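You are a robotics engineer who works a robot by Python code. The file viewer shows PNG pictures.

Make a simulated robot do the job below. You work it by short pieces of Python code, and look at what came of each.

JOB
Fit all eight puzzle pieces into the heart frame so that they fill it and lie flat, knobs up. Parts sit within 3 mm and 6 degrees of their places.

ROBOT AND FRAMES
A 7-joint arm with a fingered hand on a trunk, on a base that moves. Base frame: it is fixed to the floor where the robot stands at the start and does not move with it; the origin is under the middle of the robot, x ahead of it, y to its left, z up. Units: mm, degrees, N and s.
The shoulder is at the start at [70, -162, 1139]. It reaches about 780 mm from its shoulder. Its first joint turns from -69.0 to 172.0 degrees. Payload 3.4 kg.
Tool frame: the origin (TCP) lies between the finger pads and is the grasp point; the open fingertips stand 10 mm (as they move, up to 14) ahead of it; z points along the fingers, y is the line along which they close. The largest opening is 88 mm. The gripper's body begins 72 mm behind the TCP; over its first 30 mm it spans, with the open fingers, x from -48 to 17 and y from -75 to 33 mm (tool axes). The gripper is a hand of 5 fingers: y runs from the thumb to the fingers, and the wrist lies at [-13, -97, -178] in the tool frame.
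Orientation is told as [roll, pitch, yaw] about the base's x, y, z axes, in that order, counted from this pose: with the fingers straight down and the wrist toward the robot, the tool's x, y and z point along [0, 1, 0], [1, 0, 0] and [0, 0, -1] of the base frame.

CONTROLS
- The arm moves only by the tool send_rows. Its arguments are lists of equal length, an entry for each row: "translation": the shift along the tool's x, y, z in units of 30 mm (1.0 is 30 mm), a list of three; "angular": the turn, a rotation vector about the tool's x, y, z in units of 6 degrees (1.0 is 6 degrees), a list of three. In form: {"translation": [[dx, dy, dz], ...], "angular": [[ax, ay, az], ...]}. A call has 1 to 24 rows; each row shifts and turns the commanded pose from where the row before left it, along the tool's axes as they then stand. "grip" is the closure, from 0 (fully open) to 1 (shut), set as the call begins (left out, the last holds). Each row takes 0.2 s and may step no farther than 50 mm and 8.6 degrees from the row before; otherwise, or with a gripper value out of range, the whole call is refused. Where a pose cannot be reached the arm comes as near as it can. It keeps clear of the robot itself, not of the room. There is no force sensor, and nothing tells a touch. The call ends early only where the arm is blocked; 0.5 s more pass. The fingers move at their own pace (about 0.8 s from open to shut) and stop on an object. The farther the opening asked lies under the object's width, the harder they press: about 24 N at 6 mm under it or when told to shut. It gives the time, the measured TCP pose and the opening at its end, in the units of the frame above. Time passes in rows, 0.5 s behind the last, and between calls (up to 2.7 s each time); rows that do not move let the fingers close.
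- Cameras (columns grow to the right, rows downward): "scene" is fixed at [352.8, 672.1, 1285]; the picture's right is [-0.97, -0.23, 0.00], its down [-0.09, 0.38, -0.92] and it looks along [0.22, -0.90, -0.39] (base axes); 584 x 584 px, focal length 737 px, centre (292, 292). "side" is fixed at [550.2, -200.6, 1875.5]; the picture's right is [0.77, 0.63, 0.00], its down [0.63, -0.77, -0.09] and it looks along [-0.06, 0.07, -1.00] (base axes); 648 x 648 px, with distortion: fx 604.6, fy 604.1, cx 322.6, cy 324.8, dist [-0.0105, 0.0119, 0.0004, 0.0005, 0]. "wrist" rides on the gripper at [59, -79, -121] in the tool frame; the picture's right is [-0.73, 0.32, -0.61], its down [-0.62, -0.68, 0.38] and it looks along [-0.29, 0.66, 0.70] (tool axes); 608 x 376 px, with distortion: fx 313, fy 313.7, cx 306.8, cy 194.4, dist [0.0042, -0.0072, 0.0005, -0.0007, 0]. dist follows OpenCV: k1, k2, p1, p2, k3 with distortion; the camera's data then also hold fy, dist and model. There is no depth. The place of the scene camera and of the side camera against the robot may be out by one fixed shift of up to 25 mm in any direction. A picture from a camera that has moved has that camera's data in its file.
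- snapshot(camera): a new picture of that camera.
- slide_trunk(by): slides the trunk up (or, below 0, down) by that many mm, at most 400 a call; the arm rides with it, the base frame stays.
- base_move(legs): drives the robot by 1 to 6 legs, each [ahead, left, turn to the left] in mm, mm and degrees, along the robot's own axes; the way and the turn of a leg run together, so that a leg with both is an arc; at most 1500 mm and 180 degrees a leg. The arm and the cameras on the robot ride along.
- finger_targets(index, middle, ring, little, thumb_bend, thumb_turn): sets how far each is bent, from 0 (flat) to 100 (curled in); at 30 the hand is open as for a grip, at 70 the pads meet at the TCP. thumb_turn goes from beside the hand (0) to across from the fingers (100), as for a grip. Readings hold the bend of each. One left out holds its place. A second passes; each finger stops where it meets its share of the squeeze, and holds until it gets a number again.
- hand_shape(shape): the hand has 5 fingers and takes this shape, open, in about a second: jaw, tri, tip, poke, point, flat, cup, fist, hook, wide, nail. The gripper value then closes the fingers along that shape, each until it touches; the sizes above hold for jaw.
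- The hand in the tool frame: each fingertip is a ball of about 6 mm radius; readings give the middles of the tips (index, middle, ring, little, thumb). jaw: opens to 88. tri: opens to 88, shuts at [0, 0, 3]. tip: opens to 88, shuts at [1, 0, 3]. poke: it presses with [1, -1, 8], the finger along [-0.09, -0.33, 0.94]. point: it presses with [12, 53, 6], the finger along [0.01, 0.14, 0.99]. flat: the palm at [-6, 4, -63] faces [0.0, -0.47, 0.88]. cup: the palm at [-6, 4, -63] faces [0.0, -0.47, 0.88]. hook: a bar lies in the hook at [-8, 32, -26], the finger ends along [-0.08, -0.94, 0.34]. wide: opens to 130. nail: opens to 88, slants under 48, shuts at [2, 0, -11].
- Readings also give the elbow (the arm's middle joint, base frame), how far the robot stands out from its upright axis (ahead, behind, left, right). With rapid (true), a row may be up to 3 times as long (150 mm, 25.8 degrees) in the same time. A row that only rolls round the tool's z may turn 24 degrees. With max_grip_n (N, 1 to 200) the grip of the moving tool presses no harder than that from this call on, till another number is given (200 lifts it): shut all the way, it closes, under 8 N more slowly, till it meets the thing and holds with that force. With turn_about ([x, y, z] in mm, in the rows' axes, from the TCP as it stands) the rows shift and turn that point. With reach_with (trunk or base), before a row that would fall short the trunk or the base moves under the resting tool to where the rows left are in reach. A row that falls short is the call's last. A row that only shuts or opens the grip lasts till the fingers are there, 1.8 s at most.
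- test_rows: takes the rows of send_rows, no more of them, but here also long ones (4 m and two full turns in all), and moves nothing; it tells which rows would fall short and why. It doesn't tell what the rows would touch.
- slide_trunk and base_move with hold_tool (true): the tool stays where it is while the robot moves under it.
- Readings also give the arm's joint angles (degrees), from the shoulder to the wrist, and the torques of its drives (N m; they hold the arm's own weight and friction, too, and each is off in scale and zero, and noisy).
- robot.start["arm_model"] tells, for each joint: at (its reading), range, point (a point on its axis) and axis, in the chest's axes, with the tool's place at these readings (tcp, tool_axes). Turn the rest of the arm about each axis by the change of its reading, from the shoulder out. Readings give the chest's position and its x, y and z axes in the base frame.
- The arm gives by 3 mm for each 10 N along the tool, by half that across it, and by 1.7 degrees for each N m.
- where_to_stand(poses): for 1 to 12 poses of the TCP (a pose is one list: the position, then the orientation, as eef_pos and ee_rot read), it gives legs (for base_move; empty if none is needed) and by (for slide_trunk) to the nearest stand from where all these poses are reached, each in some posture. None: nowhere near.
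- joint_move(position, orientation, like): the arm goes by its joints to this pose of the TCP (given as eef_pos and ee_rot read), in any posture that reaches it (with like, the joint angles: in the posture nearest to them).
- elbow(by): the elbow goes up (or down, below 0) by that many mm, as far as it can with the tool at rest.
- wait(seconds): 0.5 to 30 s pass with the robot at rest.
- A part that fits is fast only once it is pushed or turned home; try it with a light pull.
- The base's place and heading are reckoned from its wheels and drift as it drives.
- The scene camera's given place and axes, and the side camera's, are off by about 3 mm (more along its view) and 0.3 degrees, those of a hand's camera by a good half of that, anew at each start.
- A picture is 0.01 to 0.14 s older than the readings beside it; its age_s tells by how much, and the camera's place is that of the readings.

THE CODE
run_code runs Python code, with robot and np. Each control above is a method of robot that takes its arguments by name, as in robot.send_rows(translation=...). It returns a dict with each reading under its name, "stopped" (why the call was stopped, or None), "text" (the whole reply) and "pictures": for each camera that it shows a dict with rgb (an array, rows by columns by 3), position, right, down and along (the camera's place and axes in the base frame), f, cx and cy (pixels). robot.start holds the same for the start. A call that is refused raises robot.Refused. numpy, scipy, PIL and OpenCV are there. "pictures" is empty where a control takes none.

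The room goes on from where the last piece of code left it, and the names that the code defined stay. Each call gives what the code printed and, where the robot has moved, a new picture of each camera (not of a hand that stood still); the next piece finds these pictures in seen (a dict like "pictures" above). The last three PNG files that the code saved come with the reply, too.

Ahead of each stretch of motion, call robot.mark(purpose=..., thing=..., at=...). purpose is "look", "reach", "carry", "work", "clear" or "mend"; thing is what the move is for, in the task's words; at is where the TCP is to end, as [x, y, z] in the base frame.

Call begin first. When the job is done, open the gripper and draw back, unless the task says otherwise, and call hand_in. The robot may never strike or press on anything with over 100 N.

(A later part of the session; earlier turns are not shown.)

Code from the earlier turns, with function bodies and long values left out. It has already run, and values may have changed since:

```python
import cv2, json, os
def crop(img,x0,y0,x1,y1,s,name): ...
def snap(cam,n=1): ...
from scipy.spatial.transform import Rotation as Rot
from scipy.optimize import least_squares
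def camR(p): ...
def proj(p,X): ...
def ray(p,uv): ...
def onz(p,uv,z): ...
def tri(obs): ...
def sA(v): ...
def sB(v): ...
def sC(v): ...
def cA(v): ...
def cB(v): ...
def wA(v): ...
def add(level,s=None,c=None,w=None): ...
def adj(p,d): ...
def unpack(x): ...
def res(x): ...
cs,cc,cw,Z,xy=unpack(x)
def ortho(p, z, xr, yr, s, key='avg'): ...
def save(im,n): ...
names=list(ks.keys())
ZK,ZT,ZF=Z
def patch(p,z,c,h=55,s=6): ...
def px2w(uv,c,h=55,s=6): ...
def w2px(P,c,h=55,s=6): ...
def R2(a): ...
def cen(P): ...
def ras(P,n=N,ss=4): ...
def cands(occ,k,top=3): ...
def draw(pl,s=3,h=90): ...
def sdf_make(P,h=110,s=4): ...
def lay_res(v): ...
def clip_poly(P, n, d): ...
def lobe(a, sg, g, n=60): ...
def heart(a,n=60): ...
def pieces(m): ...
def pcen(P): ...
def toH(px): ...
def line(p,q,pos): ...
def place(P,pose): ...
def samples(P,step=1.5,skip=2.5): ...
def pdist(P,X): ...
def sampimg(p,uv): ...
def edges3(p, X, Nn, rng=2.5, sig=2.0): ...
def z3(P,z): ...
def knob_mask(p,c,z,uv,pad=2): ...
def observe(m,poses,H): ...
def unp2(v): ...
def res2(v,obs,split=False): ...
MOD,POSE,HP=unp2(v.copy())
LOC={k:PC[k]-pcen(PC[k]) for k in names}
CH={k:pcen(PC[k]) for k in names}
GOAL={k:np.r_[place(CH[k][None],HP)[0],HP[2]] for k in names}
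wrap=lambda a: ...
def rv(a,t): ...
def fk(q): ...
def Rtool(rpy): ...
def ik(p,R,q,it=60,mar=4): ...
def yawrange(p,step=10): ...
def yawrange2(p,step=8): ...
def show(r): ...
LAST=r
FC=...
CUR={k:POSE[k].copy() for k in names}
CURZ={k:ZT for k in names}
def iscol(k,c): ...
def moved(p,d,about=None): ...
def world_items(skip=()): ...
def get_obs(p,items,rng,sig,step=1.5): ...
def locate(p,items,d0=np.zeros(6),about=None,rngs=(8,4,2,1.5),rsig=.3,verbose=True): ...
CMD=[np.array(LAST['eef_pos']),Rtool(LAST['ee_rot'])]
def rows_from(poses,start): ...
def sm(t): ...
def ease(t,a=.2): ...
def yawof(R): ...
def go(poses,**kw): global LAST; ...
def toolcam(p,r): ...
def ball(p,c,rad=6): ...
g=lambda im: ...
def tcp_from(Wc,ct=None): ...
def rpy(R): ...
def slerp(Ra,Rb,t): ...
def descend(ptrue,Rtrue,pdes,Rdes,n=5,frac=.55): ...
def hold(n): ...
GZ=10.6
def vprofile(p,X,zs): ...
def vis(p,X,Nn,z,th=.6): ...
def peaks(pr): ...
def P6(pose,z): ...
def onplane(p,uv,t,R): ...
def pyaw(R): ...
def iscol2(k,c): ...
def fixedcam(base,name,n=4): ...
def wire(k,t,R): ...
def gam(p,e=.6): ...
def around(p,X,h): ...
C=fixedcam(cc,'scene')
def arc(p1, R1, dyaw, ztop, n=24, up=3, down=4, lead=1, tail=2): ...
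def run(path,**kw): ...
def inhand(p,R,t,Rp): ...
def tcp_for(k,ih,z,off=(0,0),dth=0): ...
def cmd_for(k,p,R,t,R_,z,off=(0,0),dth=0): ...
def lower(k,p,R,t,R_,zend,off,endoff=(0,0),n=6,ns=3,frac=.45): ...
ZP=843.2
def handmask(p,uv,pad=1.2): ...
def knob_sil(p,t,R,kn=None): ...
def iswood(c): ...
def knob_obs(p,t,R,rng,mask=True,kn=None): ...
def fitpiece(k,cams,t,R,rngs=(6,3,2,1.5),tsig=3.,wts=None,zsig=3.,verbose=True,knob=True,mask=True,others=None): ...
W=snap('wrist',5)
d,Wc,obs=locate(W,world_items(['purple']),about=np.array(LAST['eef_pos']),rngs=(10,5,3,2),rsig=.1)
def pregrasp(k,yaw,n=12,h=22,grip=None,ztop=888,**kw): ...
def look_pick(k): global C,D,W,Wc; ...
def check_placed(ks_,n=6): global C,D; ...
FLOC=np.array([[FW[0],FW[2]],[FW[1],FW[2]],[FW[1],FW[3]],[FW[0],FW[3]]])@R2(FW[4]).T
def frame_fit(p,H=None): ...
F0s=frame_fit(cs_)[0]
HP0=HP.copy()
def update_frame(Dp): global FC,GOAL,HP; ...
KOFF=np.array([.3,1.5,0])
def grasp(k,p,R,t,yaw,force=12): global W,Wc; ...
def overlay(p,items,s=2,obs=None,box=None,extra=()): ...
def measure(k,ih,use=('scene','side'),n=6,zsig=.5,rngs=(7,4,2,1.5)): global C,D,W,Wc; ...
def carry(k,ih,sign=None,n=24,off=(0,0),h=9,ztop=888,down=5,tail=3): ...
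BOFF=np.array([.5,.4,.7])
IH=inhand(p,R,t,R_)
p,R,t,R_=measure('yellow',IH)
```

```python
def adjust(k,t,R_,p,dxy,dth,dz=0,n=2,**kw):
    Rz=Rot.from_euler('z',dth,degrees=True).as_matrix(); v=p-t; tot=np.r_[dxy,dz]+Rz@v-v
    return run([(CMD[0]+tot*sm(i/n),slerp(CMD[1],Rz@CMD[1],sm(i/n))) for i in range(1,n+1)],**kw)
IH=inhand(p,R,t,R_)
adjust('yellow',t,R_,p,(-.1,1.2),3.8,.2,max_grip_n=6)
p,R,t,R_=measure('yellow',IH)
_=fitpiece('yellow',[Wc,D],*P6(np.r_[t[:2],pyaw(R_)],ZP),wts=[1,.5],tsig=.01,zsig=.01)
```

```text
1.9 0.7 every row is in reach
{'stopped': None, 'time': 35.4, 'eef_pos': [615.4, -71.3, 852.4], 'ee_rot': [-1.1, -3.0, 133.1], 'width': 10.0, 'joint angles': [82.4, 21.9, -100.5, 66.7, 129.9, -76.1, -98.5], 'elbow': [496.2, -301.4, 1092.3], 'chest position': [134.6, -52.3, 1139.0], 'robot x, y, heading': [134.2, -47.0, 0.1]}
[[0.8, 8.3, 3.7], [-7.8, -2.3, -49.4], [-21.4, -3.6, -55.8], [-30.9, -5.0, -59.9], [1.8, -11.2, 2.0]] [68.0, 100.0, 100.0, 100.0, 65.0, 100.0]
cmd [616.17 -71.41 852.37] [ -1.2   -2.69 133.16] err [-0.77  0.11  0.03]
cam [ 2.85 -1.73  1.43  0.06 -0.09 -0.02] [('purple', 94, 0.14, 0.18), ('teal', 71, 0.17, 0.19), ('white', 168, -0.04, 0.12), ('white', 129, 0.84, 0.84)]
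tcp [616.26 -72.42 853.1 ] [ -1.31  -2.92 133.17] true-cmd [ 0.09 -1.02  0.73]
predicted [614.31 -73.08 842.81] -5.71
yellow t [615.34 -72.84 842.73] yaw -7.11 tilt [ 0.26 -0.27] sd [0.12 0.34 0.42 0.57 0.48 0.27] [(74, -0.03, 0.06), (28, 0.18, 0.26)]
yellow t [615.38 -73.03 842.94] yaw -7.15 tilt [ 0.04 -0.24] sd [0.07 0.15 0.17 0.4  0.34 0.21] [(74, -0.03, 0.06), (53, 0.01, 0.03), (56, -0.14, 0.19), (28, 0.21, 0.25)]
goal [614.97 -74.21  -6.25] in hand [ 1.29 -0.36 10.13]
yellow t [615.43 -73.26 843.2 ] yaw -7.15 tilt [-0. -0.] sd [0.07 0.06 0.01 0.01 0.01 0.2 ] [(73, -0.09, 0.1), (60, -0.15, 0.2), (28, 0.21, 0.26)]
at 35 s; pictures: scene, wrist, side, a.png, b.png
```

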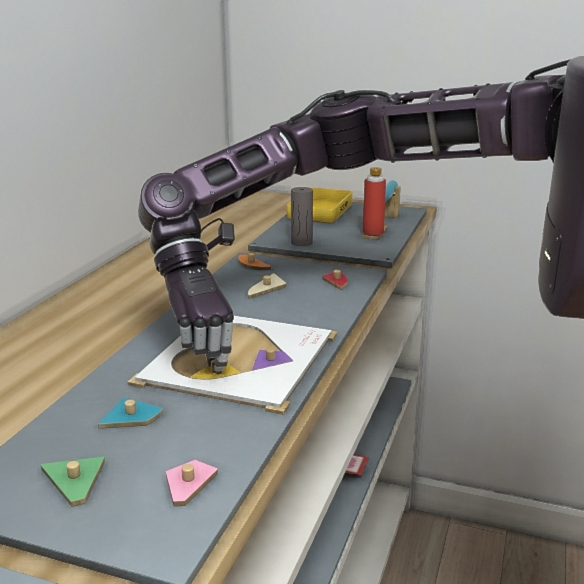

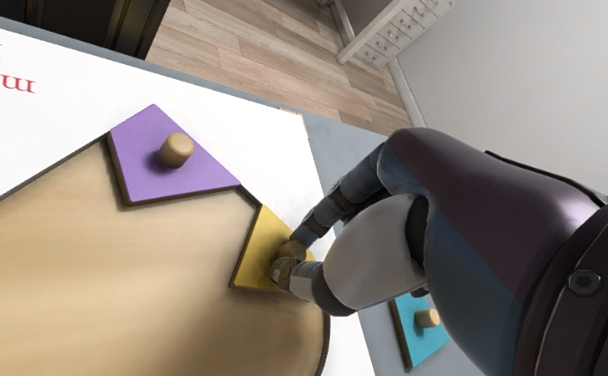

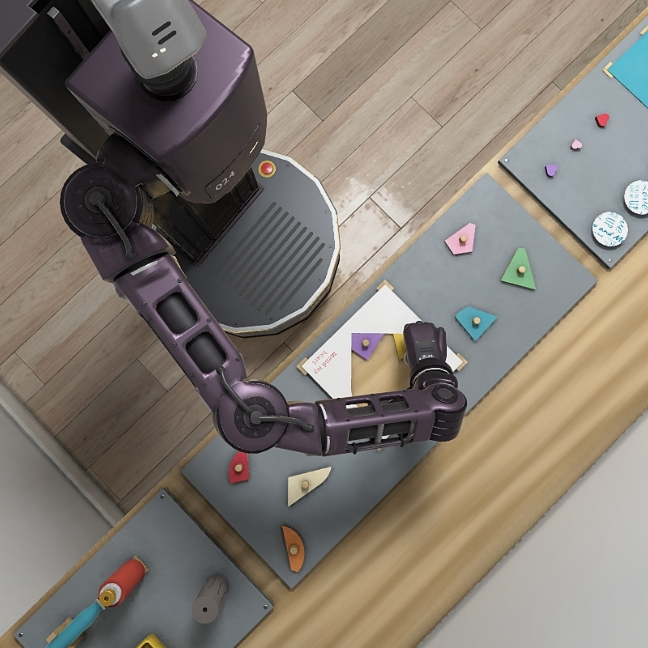

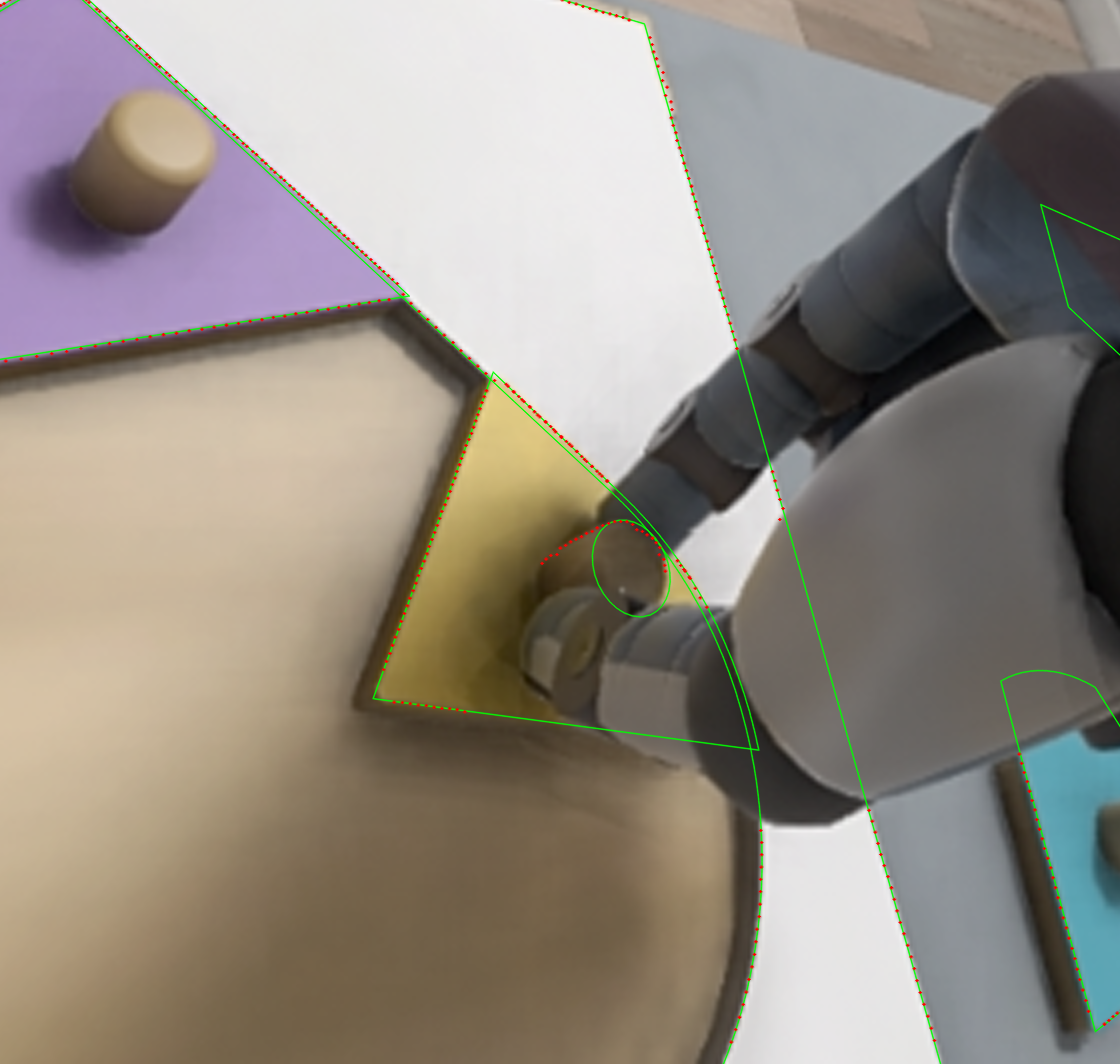

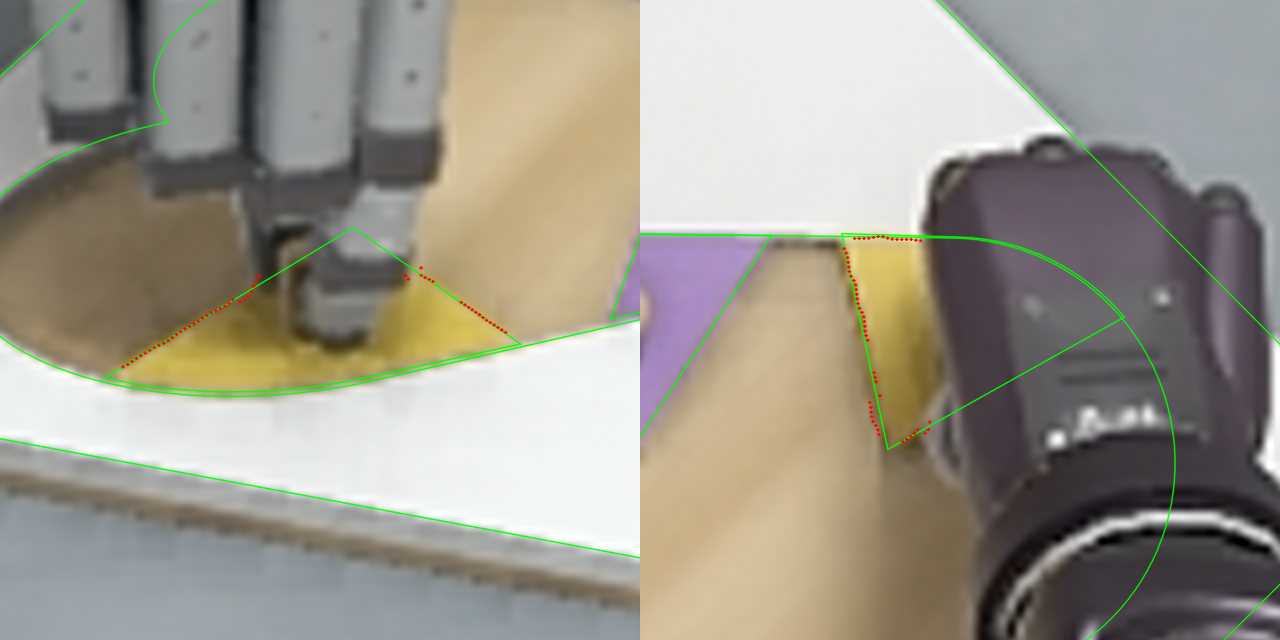

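```python
PLACED=['purple']
def get_obs(p,items,rng,sig,step=1.5):
    obs=[]
    for k,P,z,sg in items:
        X,Nn=samples(P,step); X3=z3(X,z); fr=((X3-p['position'])@p['along'])>40; u=proj(p,X3); h,w=p['rgb'].shape[:2]
        fr&=(u[:,0]>5)&(u[:,0]<w-5)&(u[:,1]>5)&(u[:,1]<h-5)
        if sg<0:
            for l in PLACED: fr&=pdist(place(LOC[l],GOAL[l]),X)>3
        if fr.sum()<3: continue
        uv,sc,g,ci_,co_=edges3(p,X3[fr],z3(Nn[fr]*sg,0),rng,sig); ok=(g>7)&iscol(k,ci_)
        if k=='white': ok&=(ci_.sum(1)-co_.sum(1))>45
        else: ok&=knob_mask(p,pcen(P),z,uv)
        ok&=~handmask(p,uv,2)
        if ok.sum()>2: obs.append((k,P,z,uv[ok],sc[ok]))
    return obs
def release(k,grip=.74):
    global W,Wc
    robot.mark(purpose='clear',thing=k+' puzzle piece',at=[float(CMD[0][0]),float(CMD[0][1]),885.])
    go(hold(2),grip=grip)
    if k not in PLACED: PLACED.append(k)
    W=snap('wrist',5); d,Wc,obs=locate(W,world_items([k]),about=np.array(LAST['eef_pos']),rngs=(10,5,3,2),rsig=.1); p,R=tcp_from(Wc); print(p,rpy(R))
    t,R_,ob=fitpiece(k,[Wc],*P6(GOAL[k],ZP),tsig=.01,zsig=.01,rngs=(5,3,2,1.5)); print('goal',GOAL[k])
    save(overlay(gam(Wc,.7),world_items([k]),6,[(0,0,0,ob[0][0])],(190,175,370,345),wire(k,t,R_)[:3]),'c.png')
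    CUR[k]=np.r_[t[:2],pyaw(R_)]; CURZ[k]=ZP
release('yellow')
p,R,t,R_=pregrasp('red',100,n=14)
_=check_placed(PLACED); update_frame(D)
```

```text
{'stopped': None, 'time': 37.0, 'eef_pos': [615.3, -71.1, 852.1], 'ee_rot': [-1.1, -3.0, 133.1], 'width': 25.6, 'joint angles': [82.3, 21.9, -100.5, 66.8, 129.9, -76.0, -98.5], 'elbow': [497.7, -304.0, 1091.9], 'chest position': [134.9, -52.0, 1139.0], 'robot x, y, heading': [134.2, -47.0, 0.1]}
[[0.2, 17.4, 3.0], [-7.3, -4.1, -41.9], [-21.4, -5.7, -48.0], [-30.7, -6.7, -51.7], [-0.7, -19.0, 2.1]] [59.0, 95.0, 96.0, 97.0, 57.0, 100.0]
cmd [616.17 -71.41 852.37] [ -1.2   -2.69 133.16] err [-0.87  0.31 -0.27]
cam [ 2.78 -1.69  1.41  0.08 -0.1  -0.03] [('purple', 94, 0.1, 0.16), ('teal', 44, 0.17, 0.18), ('white', 158, -0.0, 0.1), ('white', 30, 0.17, 0.17)]
[616.13 -72.2  852.75] [ -1.37  -2.94 133.14]
yellow t [615.3  -73.24 843.2 ] yaw -7.10 tilt [-0. -0.] sd [0.07 0.06 0.01 0.01 0.01 0.21] [(73, -0.13, 0.13), (27, 0.25, 0.25)]
goal [614.97 -74.21  -6.25]
3.5 36.7 every row is in reach
{'stopped': None, 'time': 40.7, 'eef_pos': [525.4, -414.6, 869.2], 'ee_rot': [0.2, -0.2, 100.2], 'width': 25.5, 'joint angles': [88.8, 75.9, -107.4, 82.7, 130.0, -77.7, -104.0], 'elbow': [306.2, -505.7, 1130.1], 'chest position': [133.0, -53.7, 1142.3], 'robot x, y, heading': [134.2, -47.0, 0.1]}
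[[0.3, 18.1, 2.9], [-6.9, -3.5, -40.0], [-21.1, -6.2, -46.1], [-30.7, -6.7, -51.7], [-0.7, -19.0, 2.1]] [59.0, 93.0, 95.0, 96.0, 57.0, 100.0]
cmd [ 527.24 -412.67  871.07] [  0.  -0. 100.] err [-1.84 -1.93 -1.87]
cam [ 2.36 -1.79  2.59 -0.03 -0.12  0.15] [('pink', 75, 0.11, 0.13), ('purple', 68, 0.19, 0.23), ('green', 71, 0.16, 0.16), ('teal', 91, 0.06, 0.13), ('yellow', 49, -0.19, 0.2), ('red', 70, -0.08, 0.2), ('cream', 59, -0.14, 0.14), ('white', 242, 0.07, 0.1), ('white', 19, -0.23, 0.23)]
tcp [ 526.15 -416.32  871.21] [  0.03  -0.06 100.25] true-cmd [-1.09 -3.65  0.14]
red t [ 527.76 -412.58  839.16] yaw 157.28 tilt [-0.  0.] sd [0.06 0.08 0.01 0.01 0.01 0.23] [(110, -0.27, 0.28), (48, -0.16, 0.32)]
model [ 527.74 -412.27 -203.52]
purple t [ 558.29 -118.13  843.2 ] yaw -5.59 tilt [0. 0.] sd [0.12 0.14 0.01 0.01 0.01 0.42] [(145, 0.02, 0.06)]
   goal [ 559.37 -117.97   -6.25] cur [ 558.8 -118.1   -5.9]
yellow t [615.49 -73.24 843.2 ] yaw -6.70 tilt [-0.  0.] sd [0.14 0.14 0.01 0.01 0.01 0.41] [(154, -0.18, 0.18)]
   goal [614.97 -74.21  -6.25] cur [615.3  -73.24  -7.1 ]
frame [ 595.96 -126.44   -6.21] 753
at 41 s; pictures: scene, wrist, side, c.png, a.png, b.png
```

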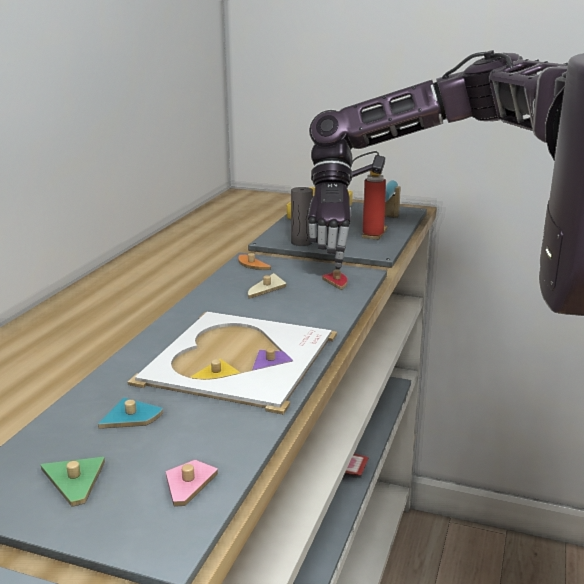

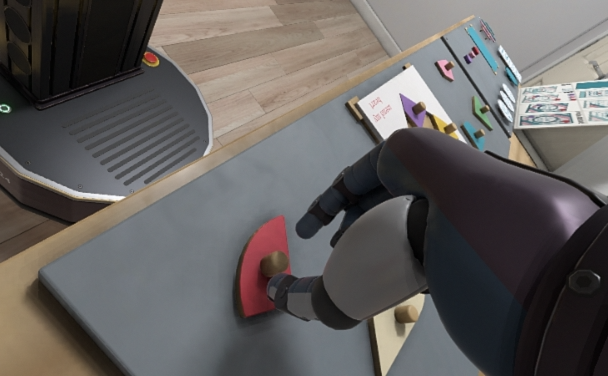

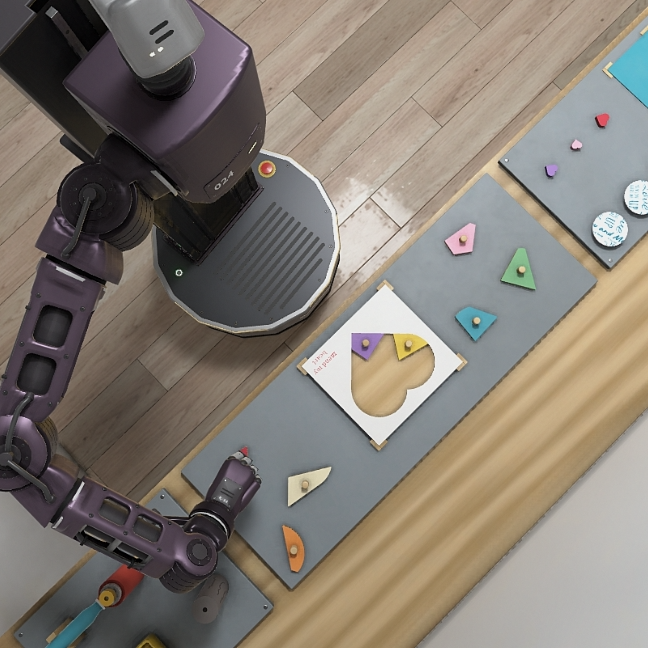

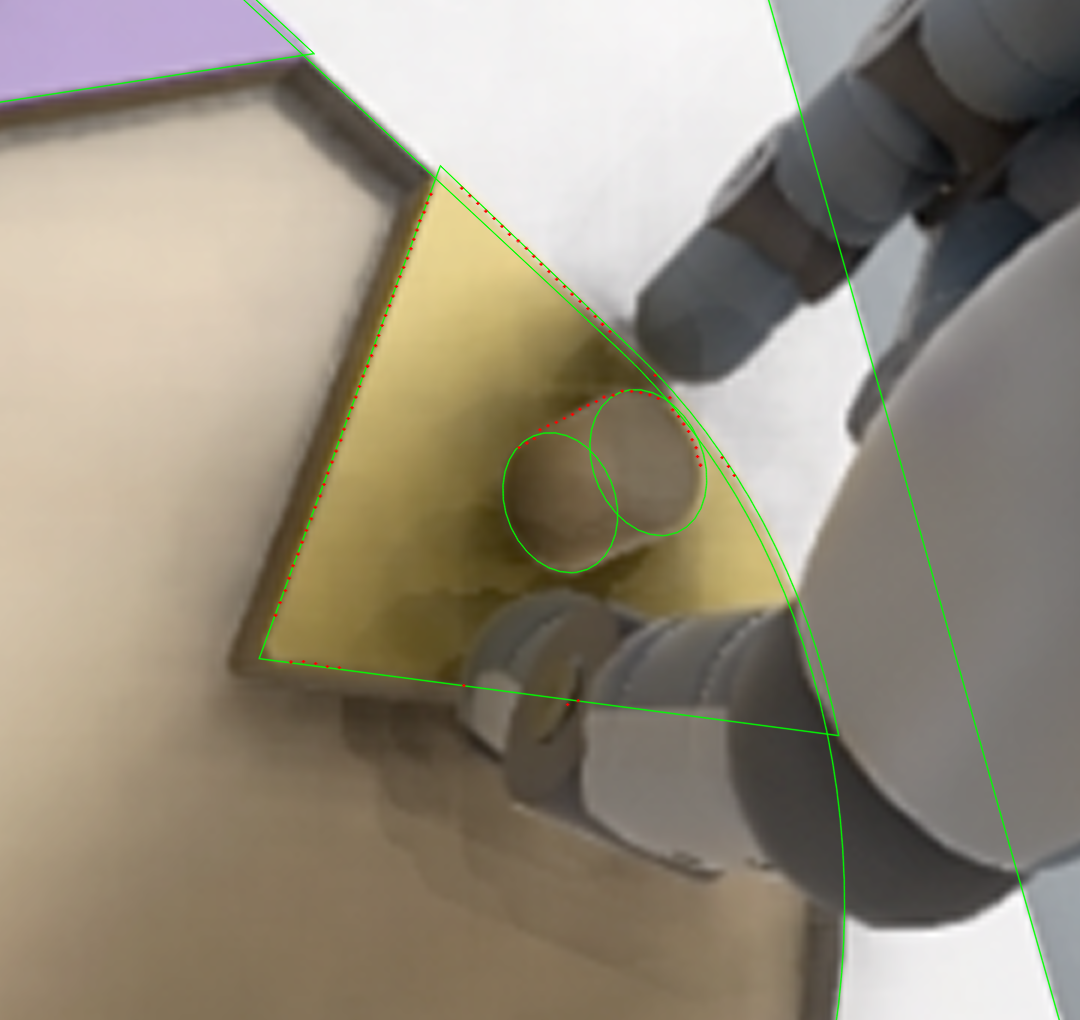

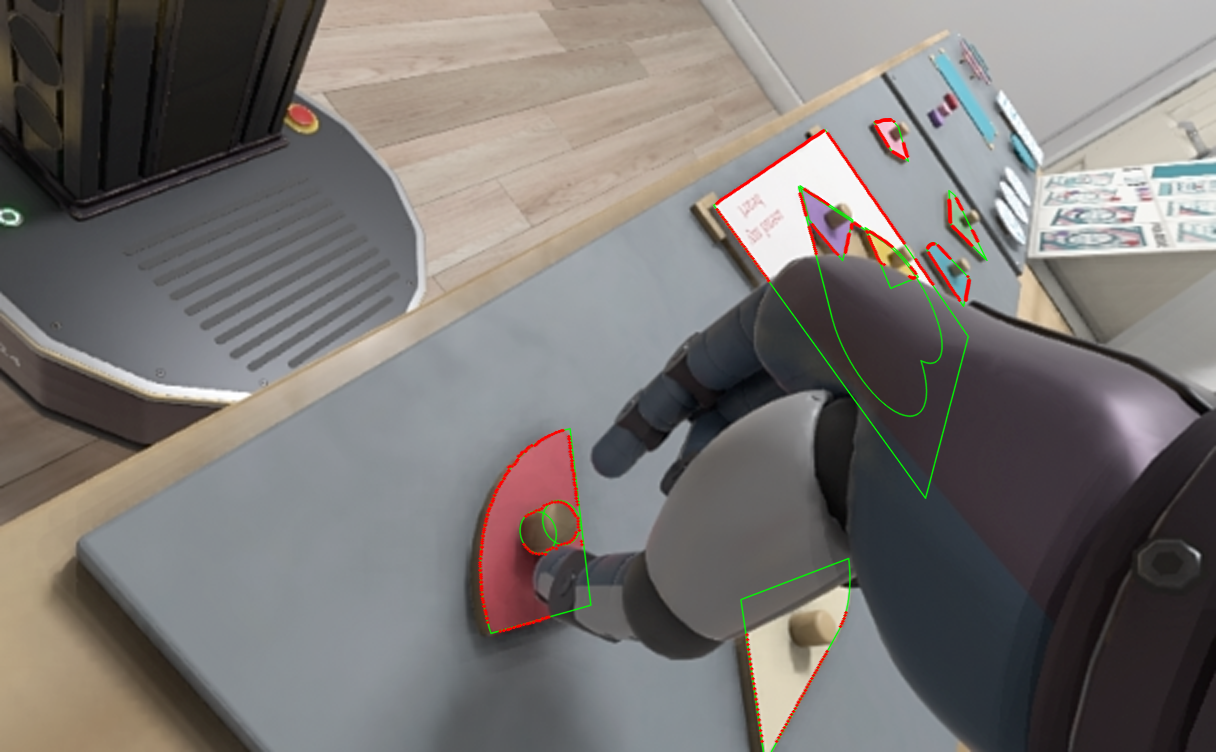

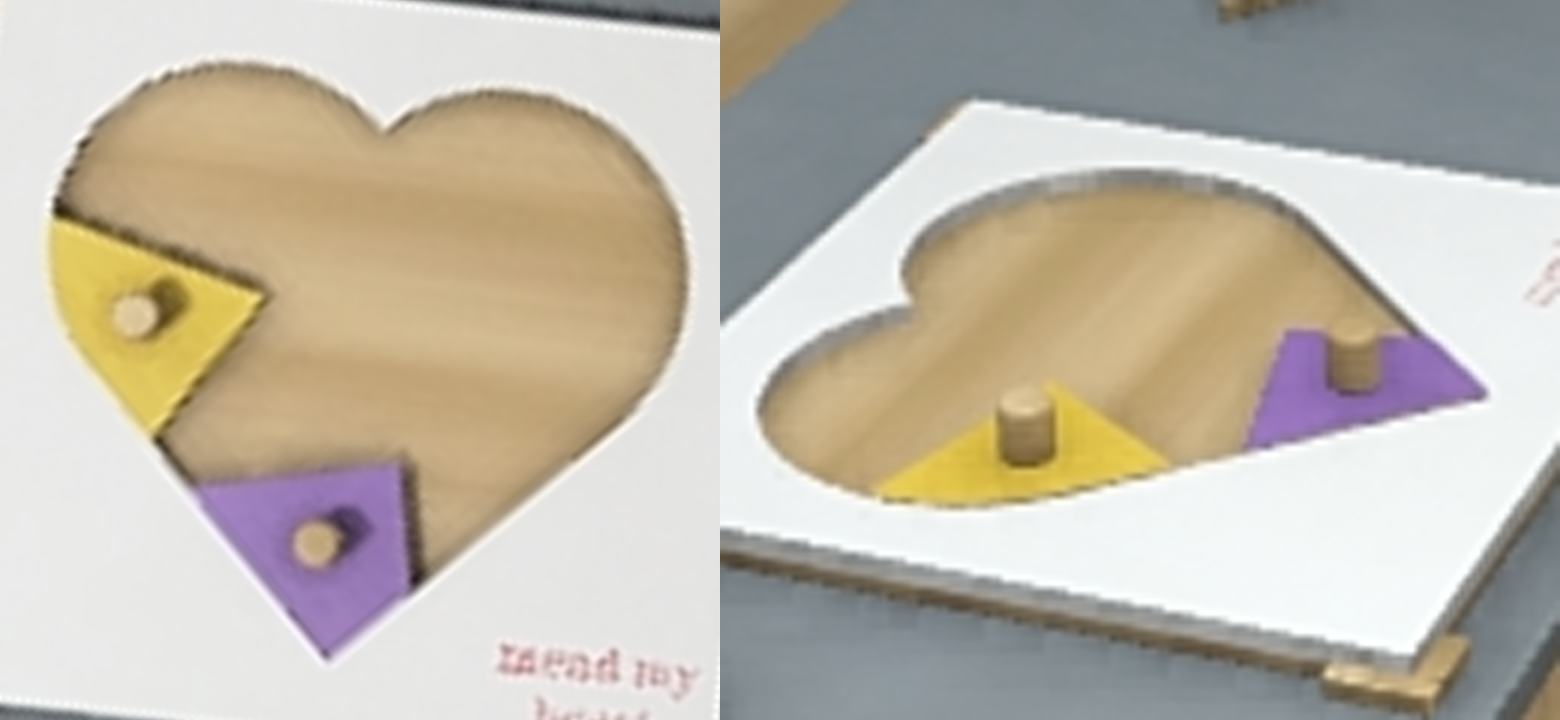

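```python
print('bottle',tri([(cs,np.array([108,598.])),(cc,np.array([376,170.]))])[0],'cyl',tri([(cs,np.array([206,610.])),(cc,np.array([302,189.]))])[0])
CUR['yellow']=np.array([615.35,-73.25,-6.9]); CUR['purple']=np.array([558.65,-118.05,-5.8])
KOFF=np.array([.6,.6,0])
def boff(yaw): return np.array([.4,1.0*np.cos(np.radians(yaw+41))*1.05-.1,.7])
def grasp(k,p,R,t,yaw,force=6,trust=.6):
    global W,Wc
    Rd=Rtool([0,0,yaw]); pd=np.r_[t[:2],ZT+GZ]-Rd@KOFF
    pe=CMD[0]+boff(yaw); pe=pe+trust*(p-pe)
    run(descend(pe,R,pd,Rd,n=4,frac=.7))
    W=snap('wrist',4); d,Wc,obs=locate(W,world_items(),about=np.array(LAST['eef_pos']),rngs=(10,5,3,2),rsig=.1); p,R=tcp_from(Wc); e=pd-p; print('at knob',p,rpy(R),'err',e)
    if np.linalg.norm(e)>3: raise Exception('off')
    e=e*.8 if np.linalg.norm(e)>.7 else e*0
    go([(CMD[0]+e,CMD[1].copy())]*5,grip=1.0,max_grip_n=force)
    return held(k)
def held(k):
    global W,Wc
    W=snap('wrist',6); d,Wc,obs=locate(W,world_items([k]),about=np.array(LAST['eef_pos']),rngs=(10,5,3,2),rsig=.1); p,R=tcp_from(Wc); print('closed',p,rpy(R))
    t,R_,ob=fitpiece(k,[Wc],*P6(CUR[k],ZT+.2),tsig=1.5,zsig=.3,rngs=(9,5,3,2,1.5)); print('in hand',inhand(p,R,t,R_)[0])
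    save(overlay(gam(Wc,.7),[],6,[(0,0,0,ob[0][0])],(190,175,370,345),wire(k,t,R_)[:3]),'a.png')
    return p,R,t,R_
CUR['red']=np.r_[t[:2],pyaw(R_)]
p,R,t,R_=grasp('red',p,R,t,100)
```

```text
bottle [ 501.79 -654.4   959.43] cyl [ 624.89 -586.24  934.45]
0.1 7.7 every row is in reach
{'stopped': None, 'time': 41.9, 'eef_pos': [529.2, -410.6, 849.2], 'ee_rot': [0.2, -0.2, 100.2], 'width': 25.5, 'joint angles': [85.5, 73.9, -107.6, 80.7, 130.8, -74.9, -106.1], 'elbow': [317.0, -496.8, 1123.4], 'chest position': [133.0, -53.7, 1142.3], 'robot x, y, heading': [134.2, -47.0, 0.1]}
[[0.3, 18.1, 2.9], [-6.9, -3.5, -40.0], [-21.1, -6.2, -46.1], [-30.7, -6.7, -51.7], [-0.7, -19.0, 2.1]] [59.0, 93.0, 95.0, 96.0, 57.0, 100.0]
cmd [ 528.95 -410.51  849.4 ] [-0.03  0.06 99.75] err [ 0.25 -0.09 -0.2 ]
cam [ 1.46 -2.02  2.25 -0.07 -0.13  0.11] [('pink', 74, 0.05, 0.12), ('purple', 73, 0.24, 0.25), ('green', 63, 0.14, 0.14), ('teal', 93, 0.08, 0.11), ('yellow', 81, -0.03, 0.09), ('red', 52, -0.17, 0.23), ('cream', 47, -0.12, 0.12), ('white', 262, 0.12, 0.13), ('white', 30, -0.2, 0.2)]
at knob [ 530.46 -412.42  850.23] [  0.04  -0.08 100.24] err [-2.   -0.64 -0.47]
{'stopped': None, 'time': 43.4, 'eef_pos': [526.8, -411.6, 849.3], 'ee_rot': [0.2, -0.2, 100.2], 'width': 7.6, 'joint angles': [85.5, 74.1, -107.6, 81.0, 130.7, -74.9, -106.0], 'elbow': [312.9, -502.3, 1121.8], 'chest position': [133.0, -53.7, 1142.3], 'robot x, y, heading': [134.2, -47.0, 0.1]}
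[[0.8, 6.9, 3.5], [-6.5, -3.2, -42.7], [-21.7, -5.9, -49.2], [-30.5, -6.8, -53.5], [0.3, -12.2, 2.3]] [68.0, 96.0, 97.0, 98.0, 64.0, 100.0]
cmd [ 527.35 -411.03  849.03] [-0.03  0.06 99.75] err [-0.55 -0.57  0.27]
cam [ 1.8  -2.47  1.37  0.01 -0.17 -0.01] [('pink', 73, 0.1, 0.1), ('purple', 73, 0.25, 0.27), ('green', 63, 0.13, 0.13), ('teal', 93, 0.08, 0.11), ('yellow', 81, 0.0, 0.11), ('cream', 49, -0.05, 0.05), ('white', 261, 0.08, 0.1), ('white', 30, -0.17, 0.17)]
closed [ 529.39 -413.14  850.28] [  0.05  -0.08 100.27]
red t [ 527.24 -415.06  839.34] yaw 158.35 tilt [-1.73  0.58] sd [0.12 0.19 0.26 0.5  0.82 0.32] [(102, -0.04, 0.2), (25, -0.0, 0.24)]
in hand [ 2.44 -1.53 10.95]
at 43 s; pictures: scene, wrist, side, a.png
```

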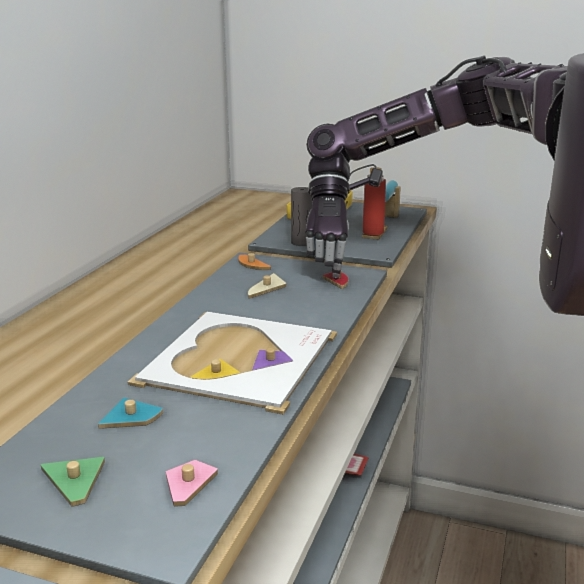

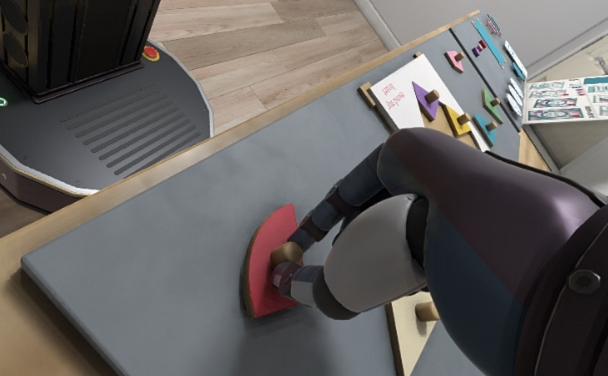

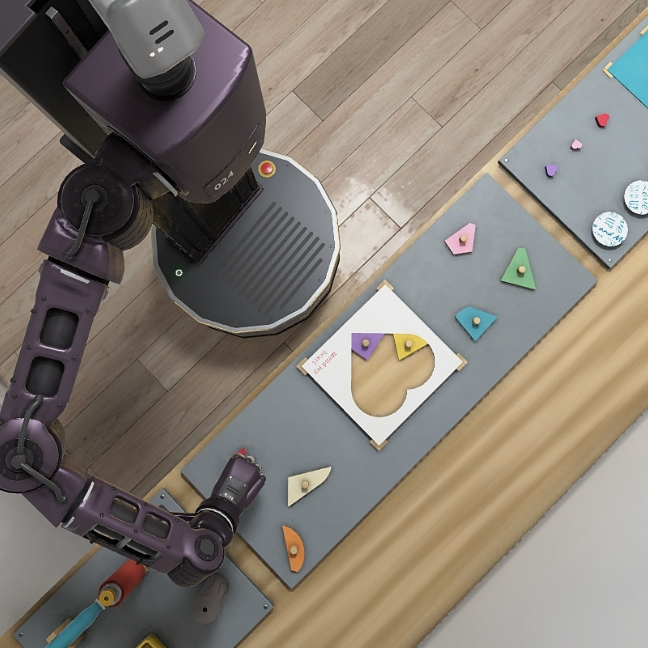

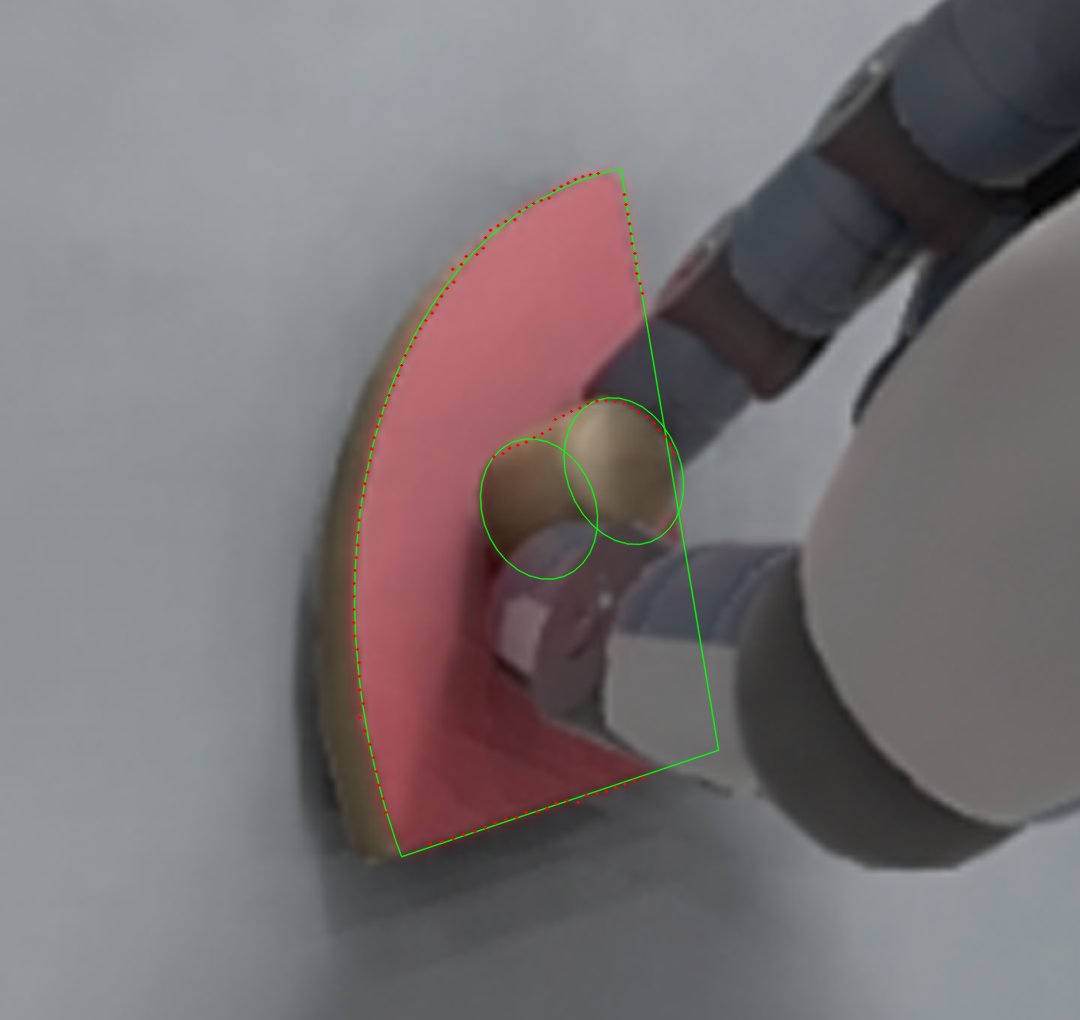

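```python
from scipy.optimize import minimize
def dense(P,step=2.):
    return np.concatenate([np.linspace(a,b,max(1,int(np.linalg.norm(b-a)/step)),endpoint=False) for a,b in zip(P,np.roll(P,-1,0))])
DN={k:dense(LOC[k]) for k in names}
def sdf(P,X):
    ins=np.array([cv2.pointPolygonTest((P-P[0]).astype(np.float32),(float(a),float(b)),False) for a,b in X-P[0]]); return -np.abs(pdist(P,X))*np.where(ins==0,1,ins)
def gaps(k,pose,others,wall=True):
    X=place(DN[k],pose); out={}
    if wall: out['wall']=-sdf(place(heart(MOD[0]),HP),X)
    for l,q in others.items():
        if np.linalg.norm(GOAL[l][:2]-GOAL[k][:2])<75: out[l]=np.r_[sdf(place(LOC[l],q),X),sdf(place(LOC[k],pose),place(DN[l],q))]
    return out
def showgaps(k,pose): return {l:round(float(v.min()),2) for l,v in gaps(k,pose,{l:CUR[l] for l in PLACED if l!=k}).items()}
def plan(k,want=1.7,snug=.15):
    oth={l:CUR[l] for l in PLACED if l!=k}; rest={l:GOAL[l] for l in names if l not in PLACED and l!=k}
    cat=lambda d:np.concatenate(list(d.values())) if d else np.zeros(0)
    f=lambda d:np.r_[np.maximum(want-cat(gaps(k,GOAL[k]+d,oth)),0)**1.5,d*[.06,.06,.04]]
    e=least_squares(f,np.zeros(3),diff_step=None,max_nfev=25).x
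    f=lambda d:np.r_[np.maximum(snug+.1-cat(gaps(k,GOAL[k]+d,oth)),0)*8,np.maximum(2.5-cat(gaps(k,GOAL[k]+d,rest,False)),0)*.15,d*[.3,.3,.3]]
    s=least_squares(f,np.zeros(3),max_nfev=25).x
    print('entry',e,showgaps(k,GOAL[k]+e)); print('seat',s,showgaps(k,GOAL[k]+s),{l:round(float(v.min()),2) for l,v in gaps(k,GOAL[k]+s,rest,False).items() if v.min()<4}); return e,s
EN,SE=plan('red')
def carry(k,ih,sign=None,n=24,en=np.zeros(3),h=9,ztop=888,down=4,tail=3):
    pd,Rd=tcp_for(k,ih,ZP+h,en[:2],en[2]); dy=wrap(yawof(Rd)-yawof(CMD[1]))
    if sign is not None and dy*sign<0: dy+=360*sign
    print(pd,rpy(Rd),dy); robot.mark(purpose='carry',thing=k+' puzzle piece',at=[float(v) for v in pd-[0,0,h]])
    run(arc(pd-boff(yawof(Rd)),Rd,dy,ztop,n=n,down=down,tail=tail))
IH=inhand(p,R,t,R_); carry('red',IH,-1,en=EN,tail=2)
p,R,t,R_=measure('red',IH); print('want',GOAL['red']+EN)
```

```text
entry [ 0.52 -3.47 -6.3 ] {'wall': 1.56, 'yellow': 1.52}
seat [-0.01  0.44  0.58] {'wall': 0.25, 'yellow': 0.25} {'teal': 1.25}
[655.17 -83.89 863.22] [ -0.83  -1.69 -70.59] -170.33378800219475
10.1 20.9 every row is in reach
{'stopped': None, 'time': 49.4, 'eef_pos': [653.8, -85.5, 861.1], 'ee_rot': [-1.1, -1.5, -70.6], 'width': 0.0, 'joint angles': [105.2, -4.1, -136.3, 80.0, 95.3, -80.7, 147.6], 'elbow': [503.1, -171.9, 1196.5], 'chest position': [133.4, -52.0, 1137.1], 'robot x, y, heading': [134.2, -47.0, 0.1]}
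[[0.8, 1.5, 3.1], [-7.0, -2.4, -48.9], [-20.9, -3.1, -55.5], [-31.5, -3.5, -58.5], [0.3, -5.2, 2.2]] [70.0, 100.0, 100.0, 100.0, 70.0, 100.0]
cmd [654.77 -84.71 862.52] [ -0.83  -1.69 -70.59] err [-0.97 -0.79 -1.42]
cam [2.51 1.51 1.85 0.1  0.19 0.03] [('purple', 49, 0.39, 0.39), ('teal', 14, -0.09, 0.12), ('yellow', 66, -0.33, 0.38), ('orange', 88, 0.21, 0.21), ('white', 147, -0.05, 0.09), ('white', 37, 0.36, 0.36)]
tcp [655.67 -83.46 862.21] [ -1.34  -1.4  -70.59] true-cmd [ 0.9   1.25 -0.31]
predicted [657.31 -81.55 851.18] -12.53
red t [656.13 -78.64 851.18] yaw -12.84 tilt [ 0.12 12.9 ] sd [0.22 0.45 0.5  1.5  1.7  9.79] [(20, -0.0, 0.1)]
red t [656.13 -78.64 851.18] yaw -12.84 tilt [ 0.12 12.9 ] sd [0.22 0.45 0.5  1.5  1.7  9.79] [(20, -0.0, 0.1)]
goal [656.41 -78.53  -6.21] in hand [ 2.29 -4.66 10.88]
want [656.93 -82.   -12.52]
at 49 s; pictures: scene, wrist, side, a.png, b.png
```

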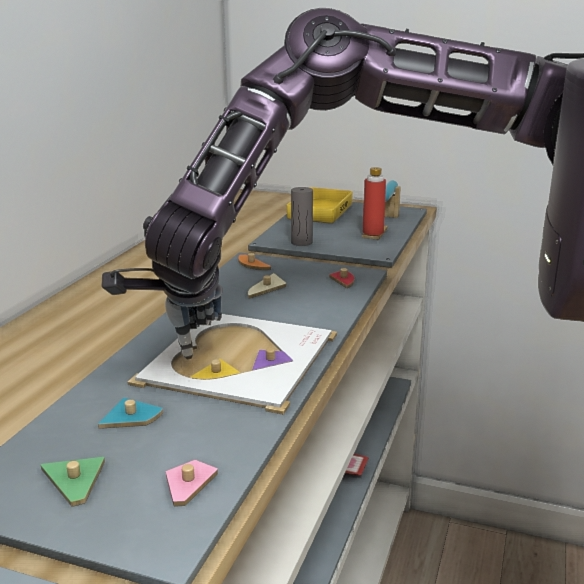

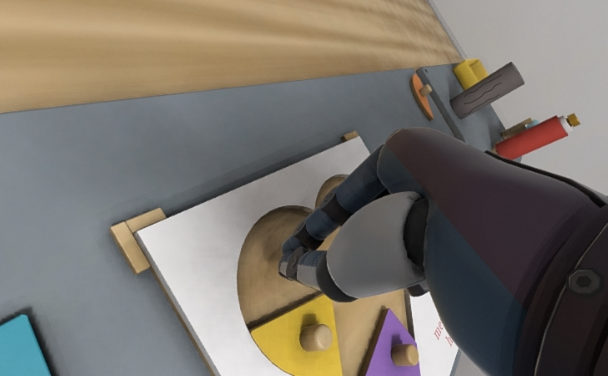

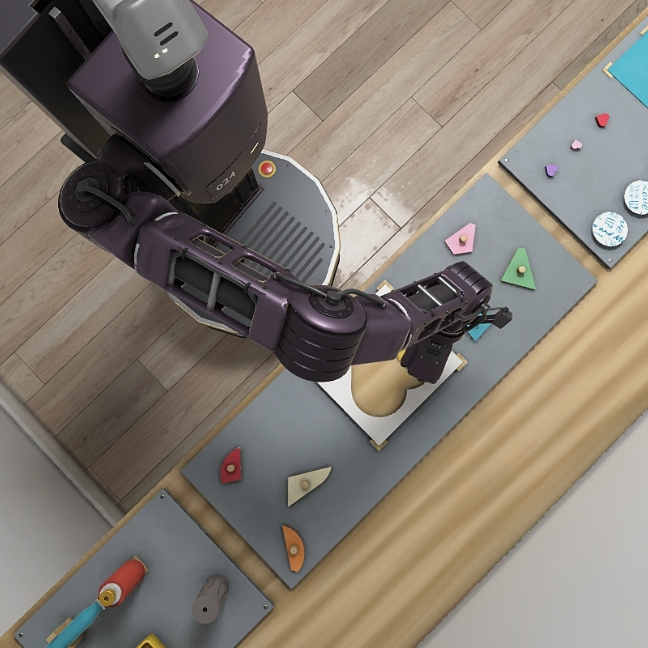

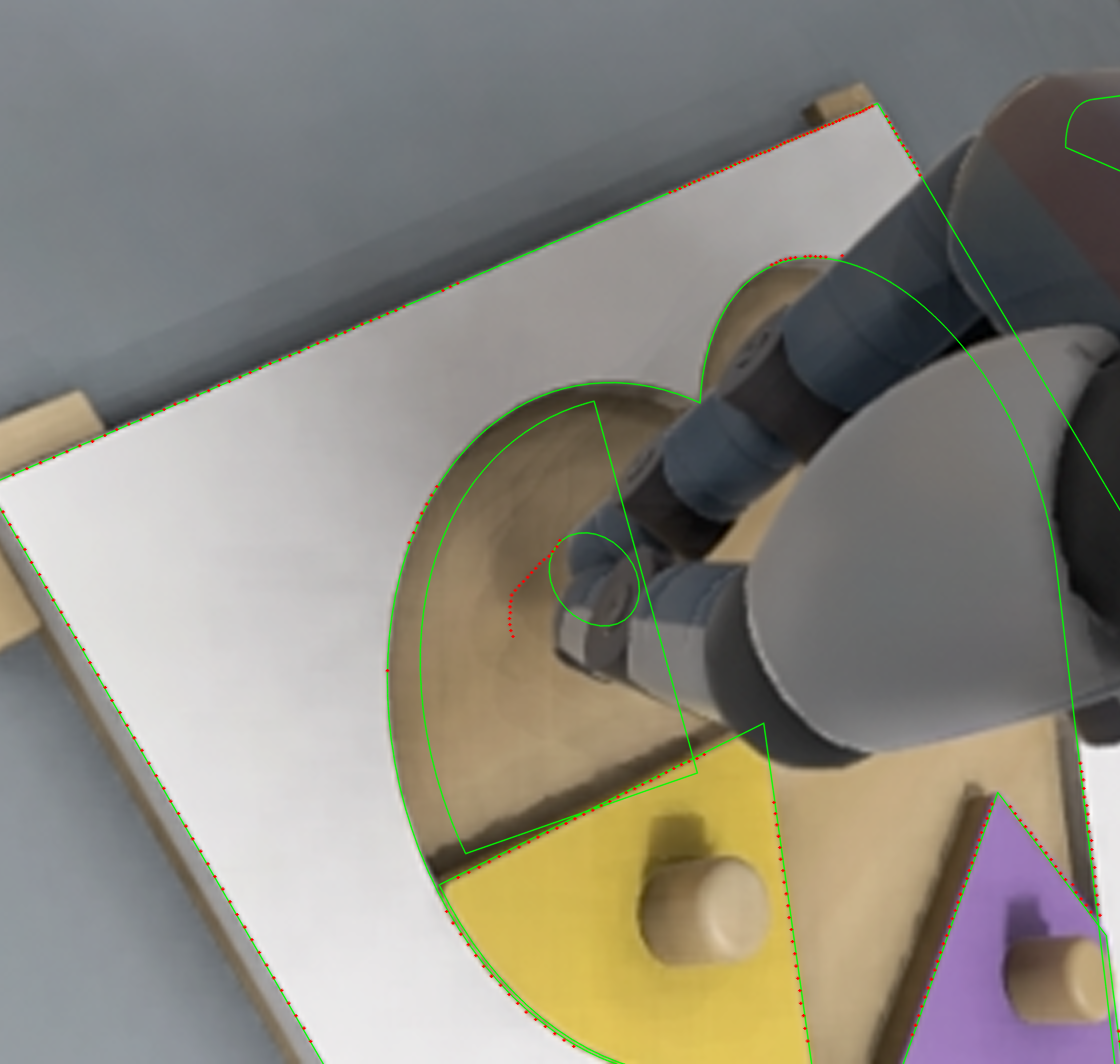

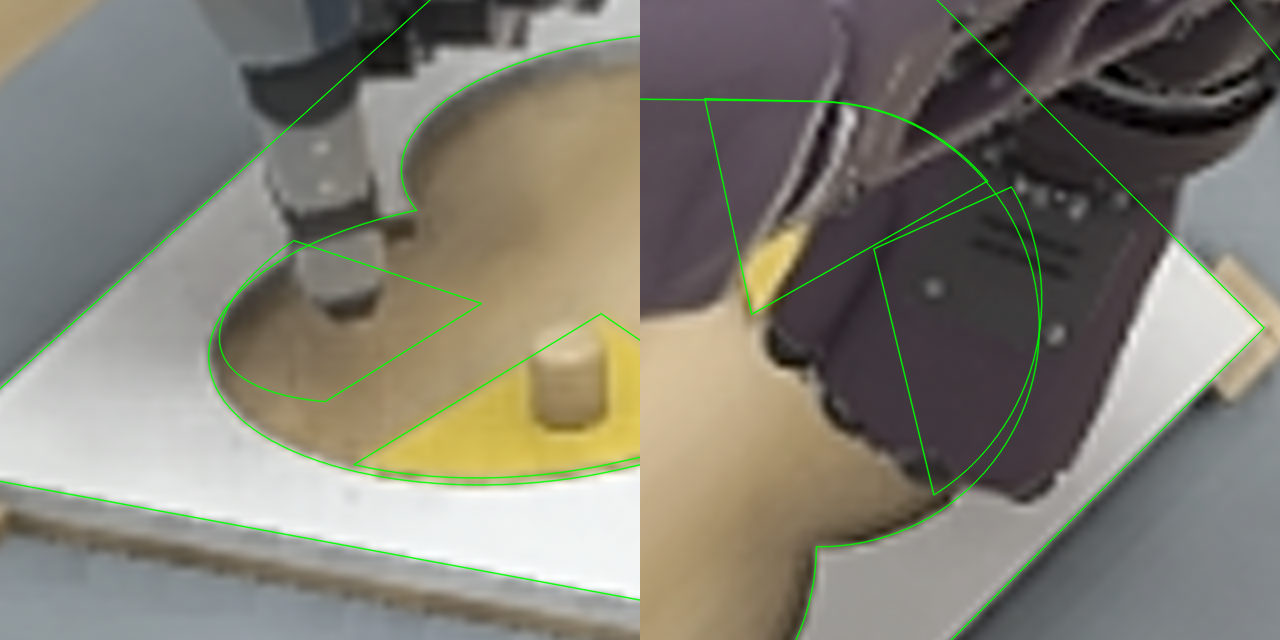

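```python
g0=onz(cs,np.array([231.,468.]),ZK)[:2]; best=None
for a in(140,150,160):
    t,R_,ob=fitpiece('red',[D,C],*P6(np.r_[g0,a],ZT),rngs=(9,6,4,3),tsig=.01,zsig=.01,knob=False,wts=[1,.5])
CUR['red']=np.r_[t[:2],pyaw(R_)]; print(CUR['red'],wrap(GOAL['red'][2]-CUR['red'][2]))
save(np.hstack([overlay(c,[],9,None,around(c,t,35),wire('red',t,R_)[:2]) for c in(D,C)]),'a.png')
```

```text
red t [ 517.83 -421.19  839.16] yaw 155.03 tilt [-0. -0.] sd [0.11 0.16 0.01 0.01 0.01 0.42] [(145, -0.17, 0.2), (116, 0.15, 0.22)]
red t [ 517.83 -421.2   839.16] yaw 155.04 tilt [-0. -0.] sd [0.11 0.16 0.01 0.01 0.01 0.42] [(145, -0.17, 0.2), (116, 0.15, 0.22)]
red t [ 517.83 -421.23  839.16] yaw 155.20 tilt [-0. -0.] sd [0.11 0.16 0.01 0.01 0.01 0.42] [(145, -0.18, 0.22), (114, 0.15, 0.22)]
[ 517.83 -421.23  155.2 ] -161.4107206083313
at 49 s; pictures: a.png
```

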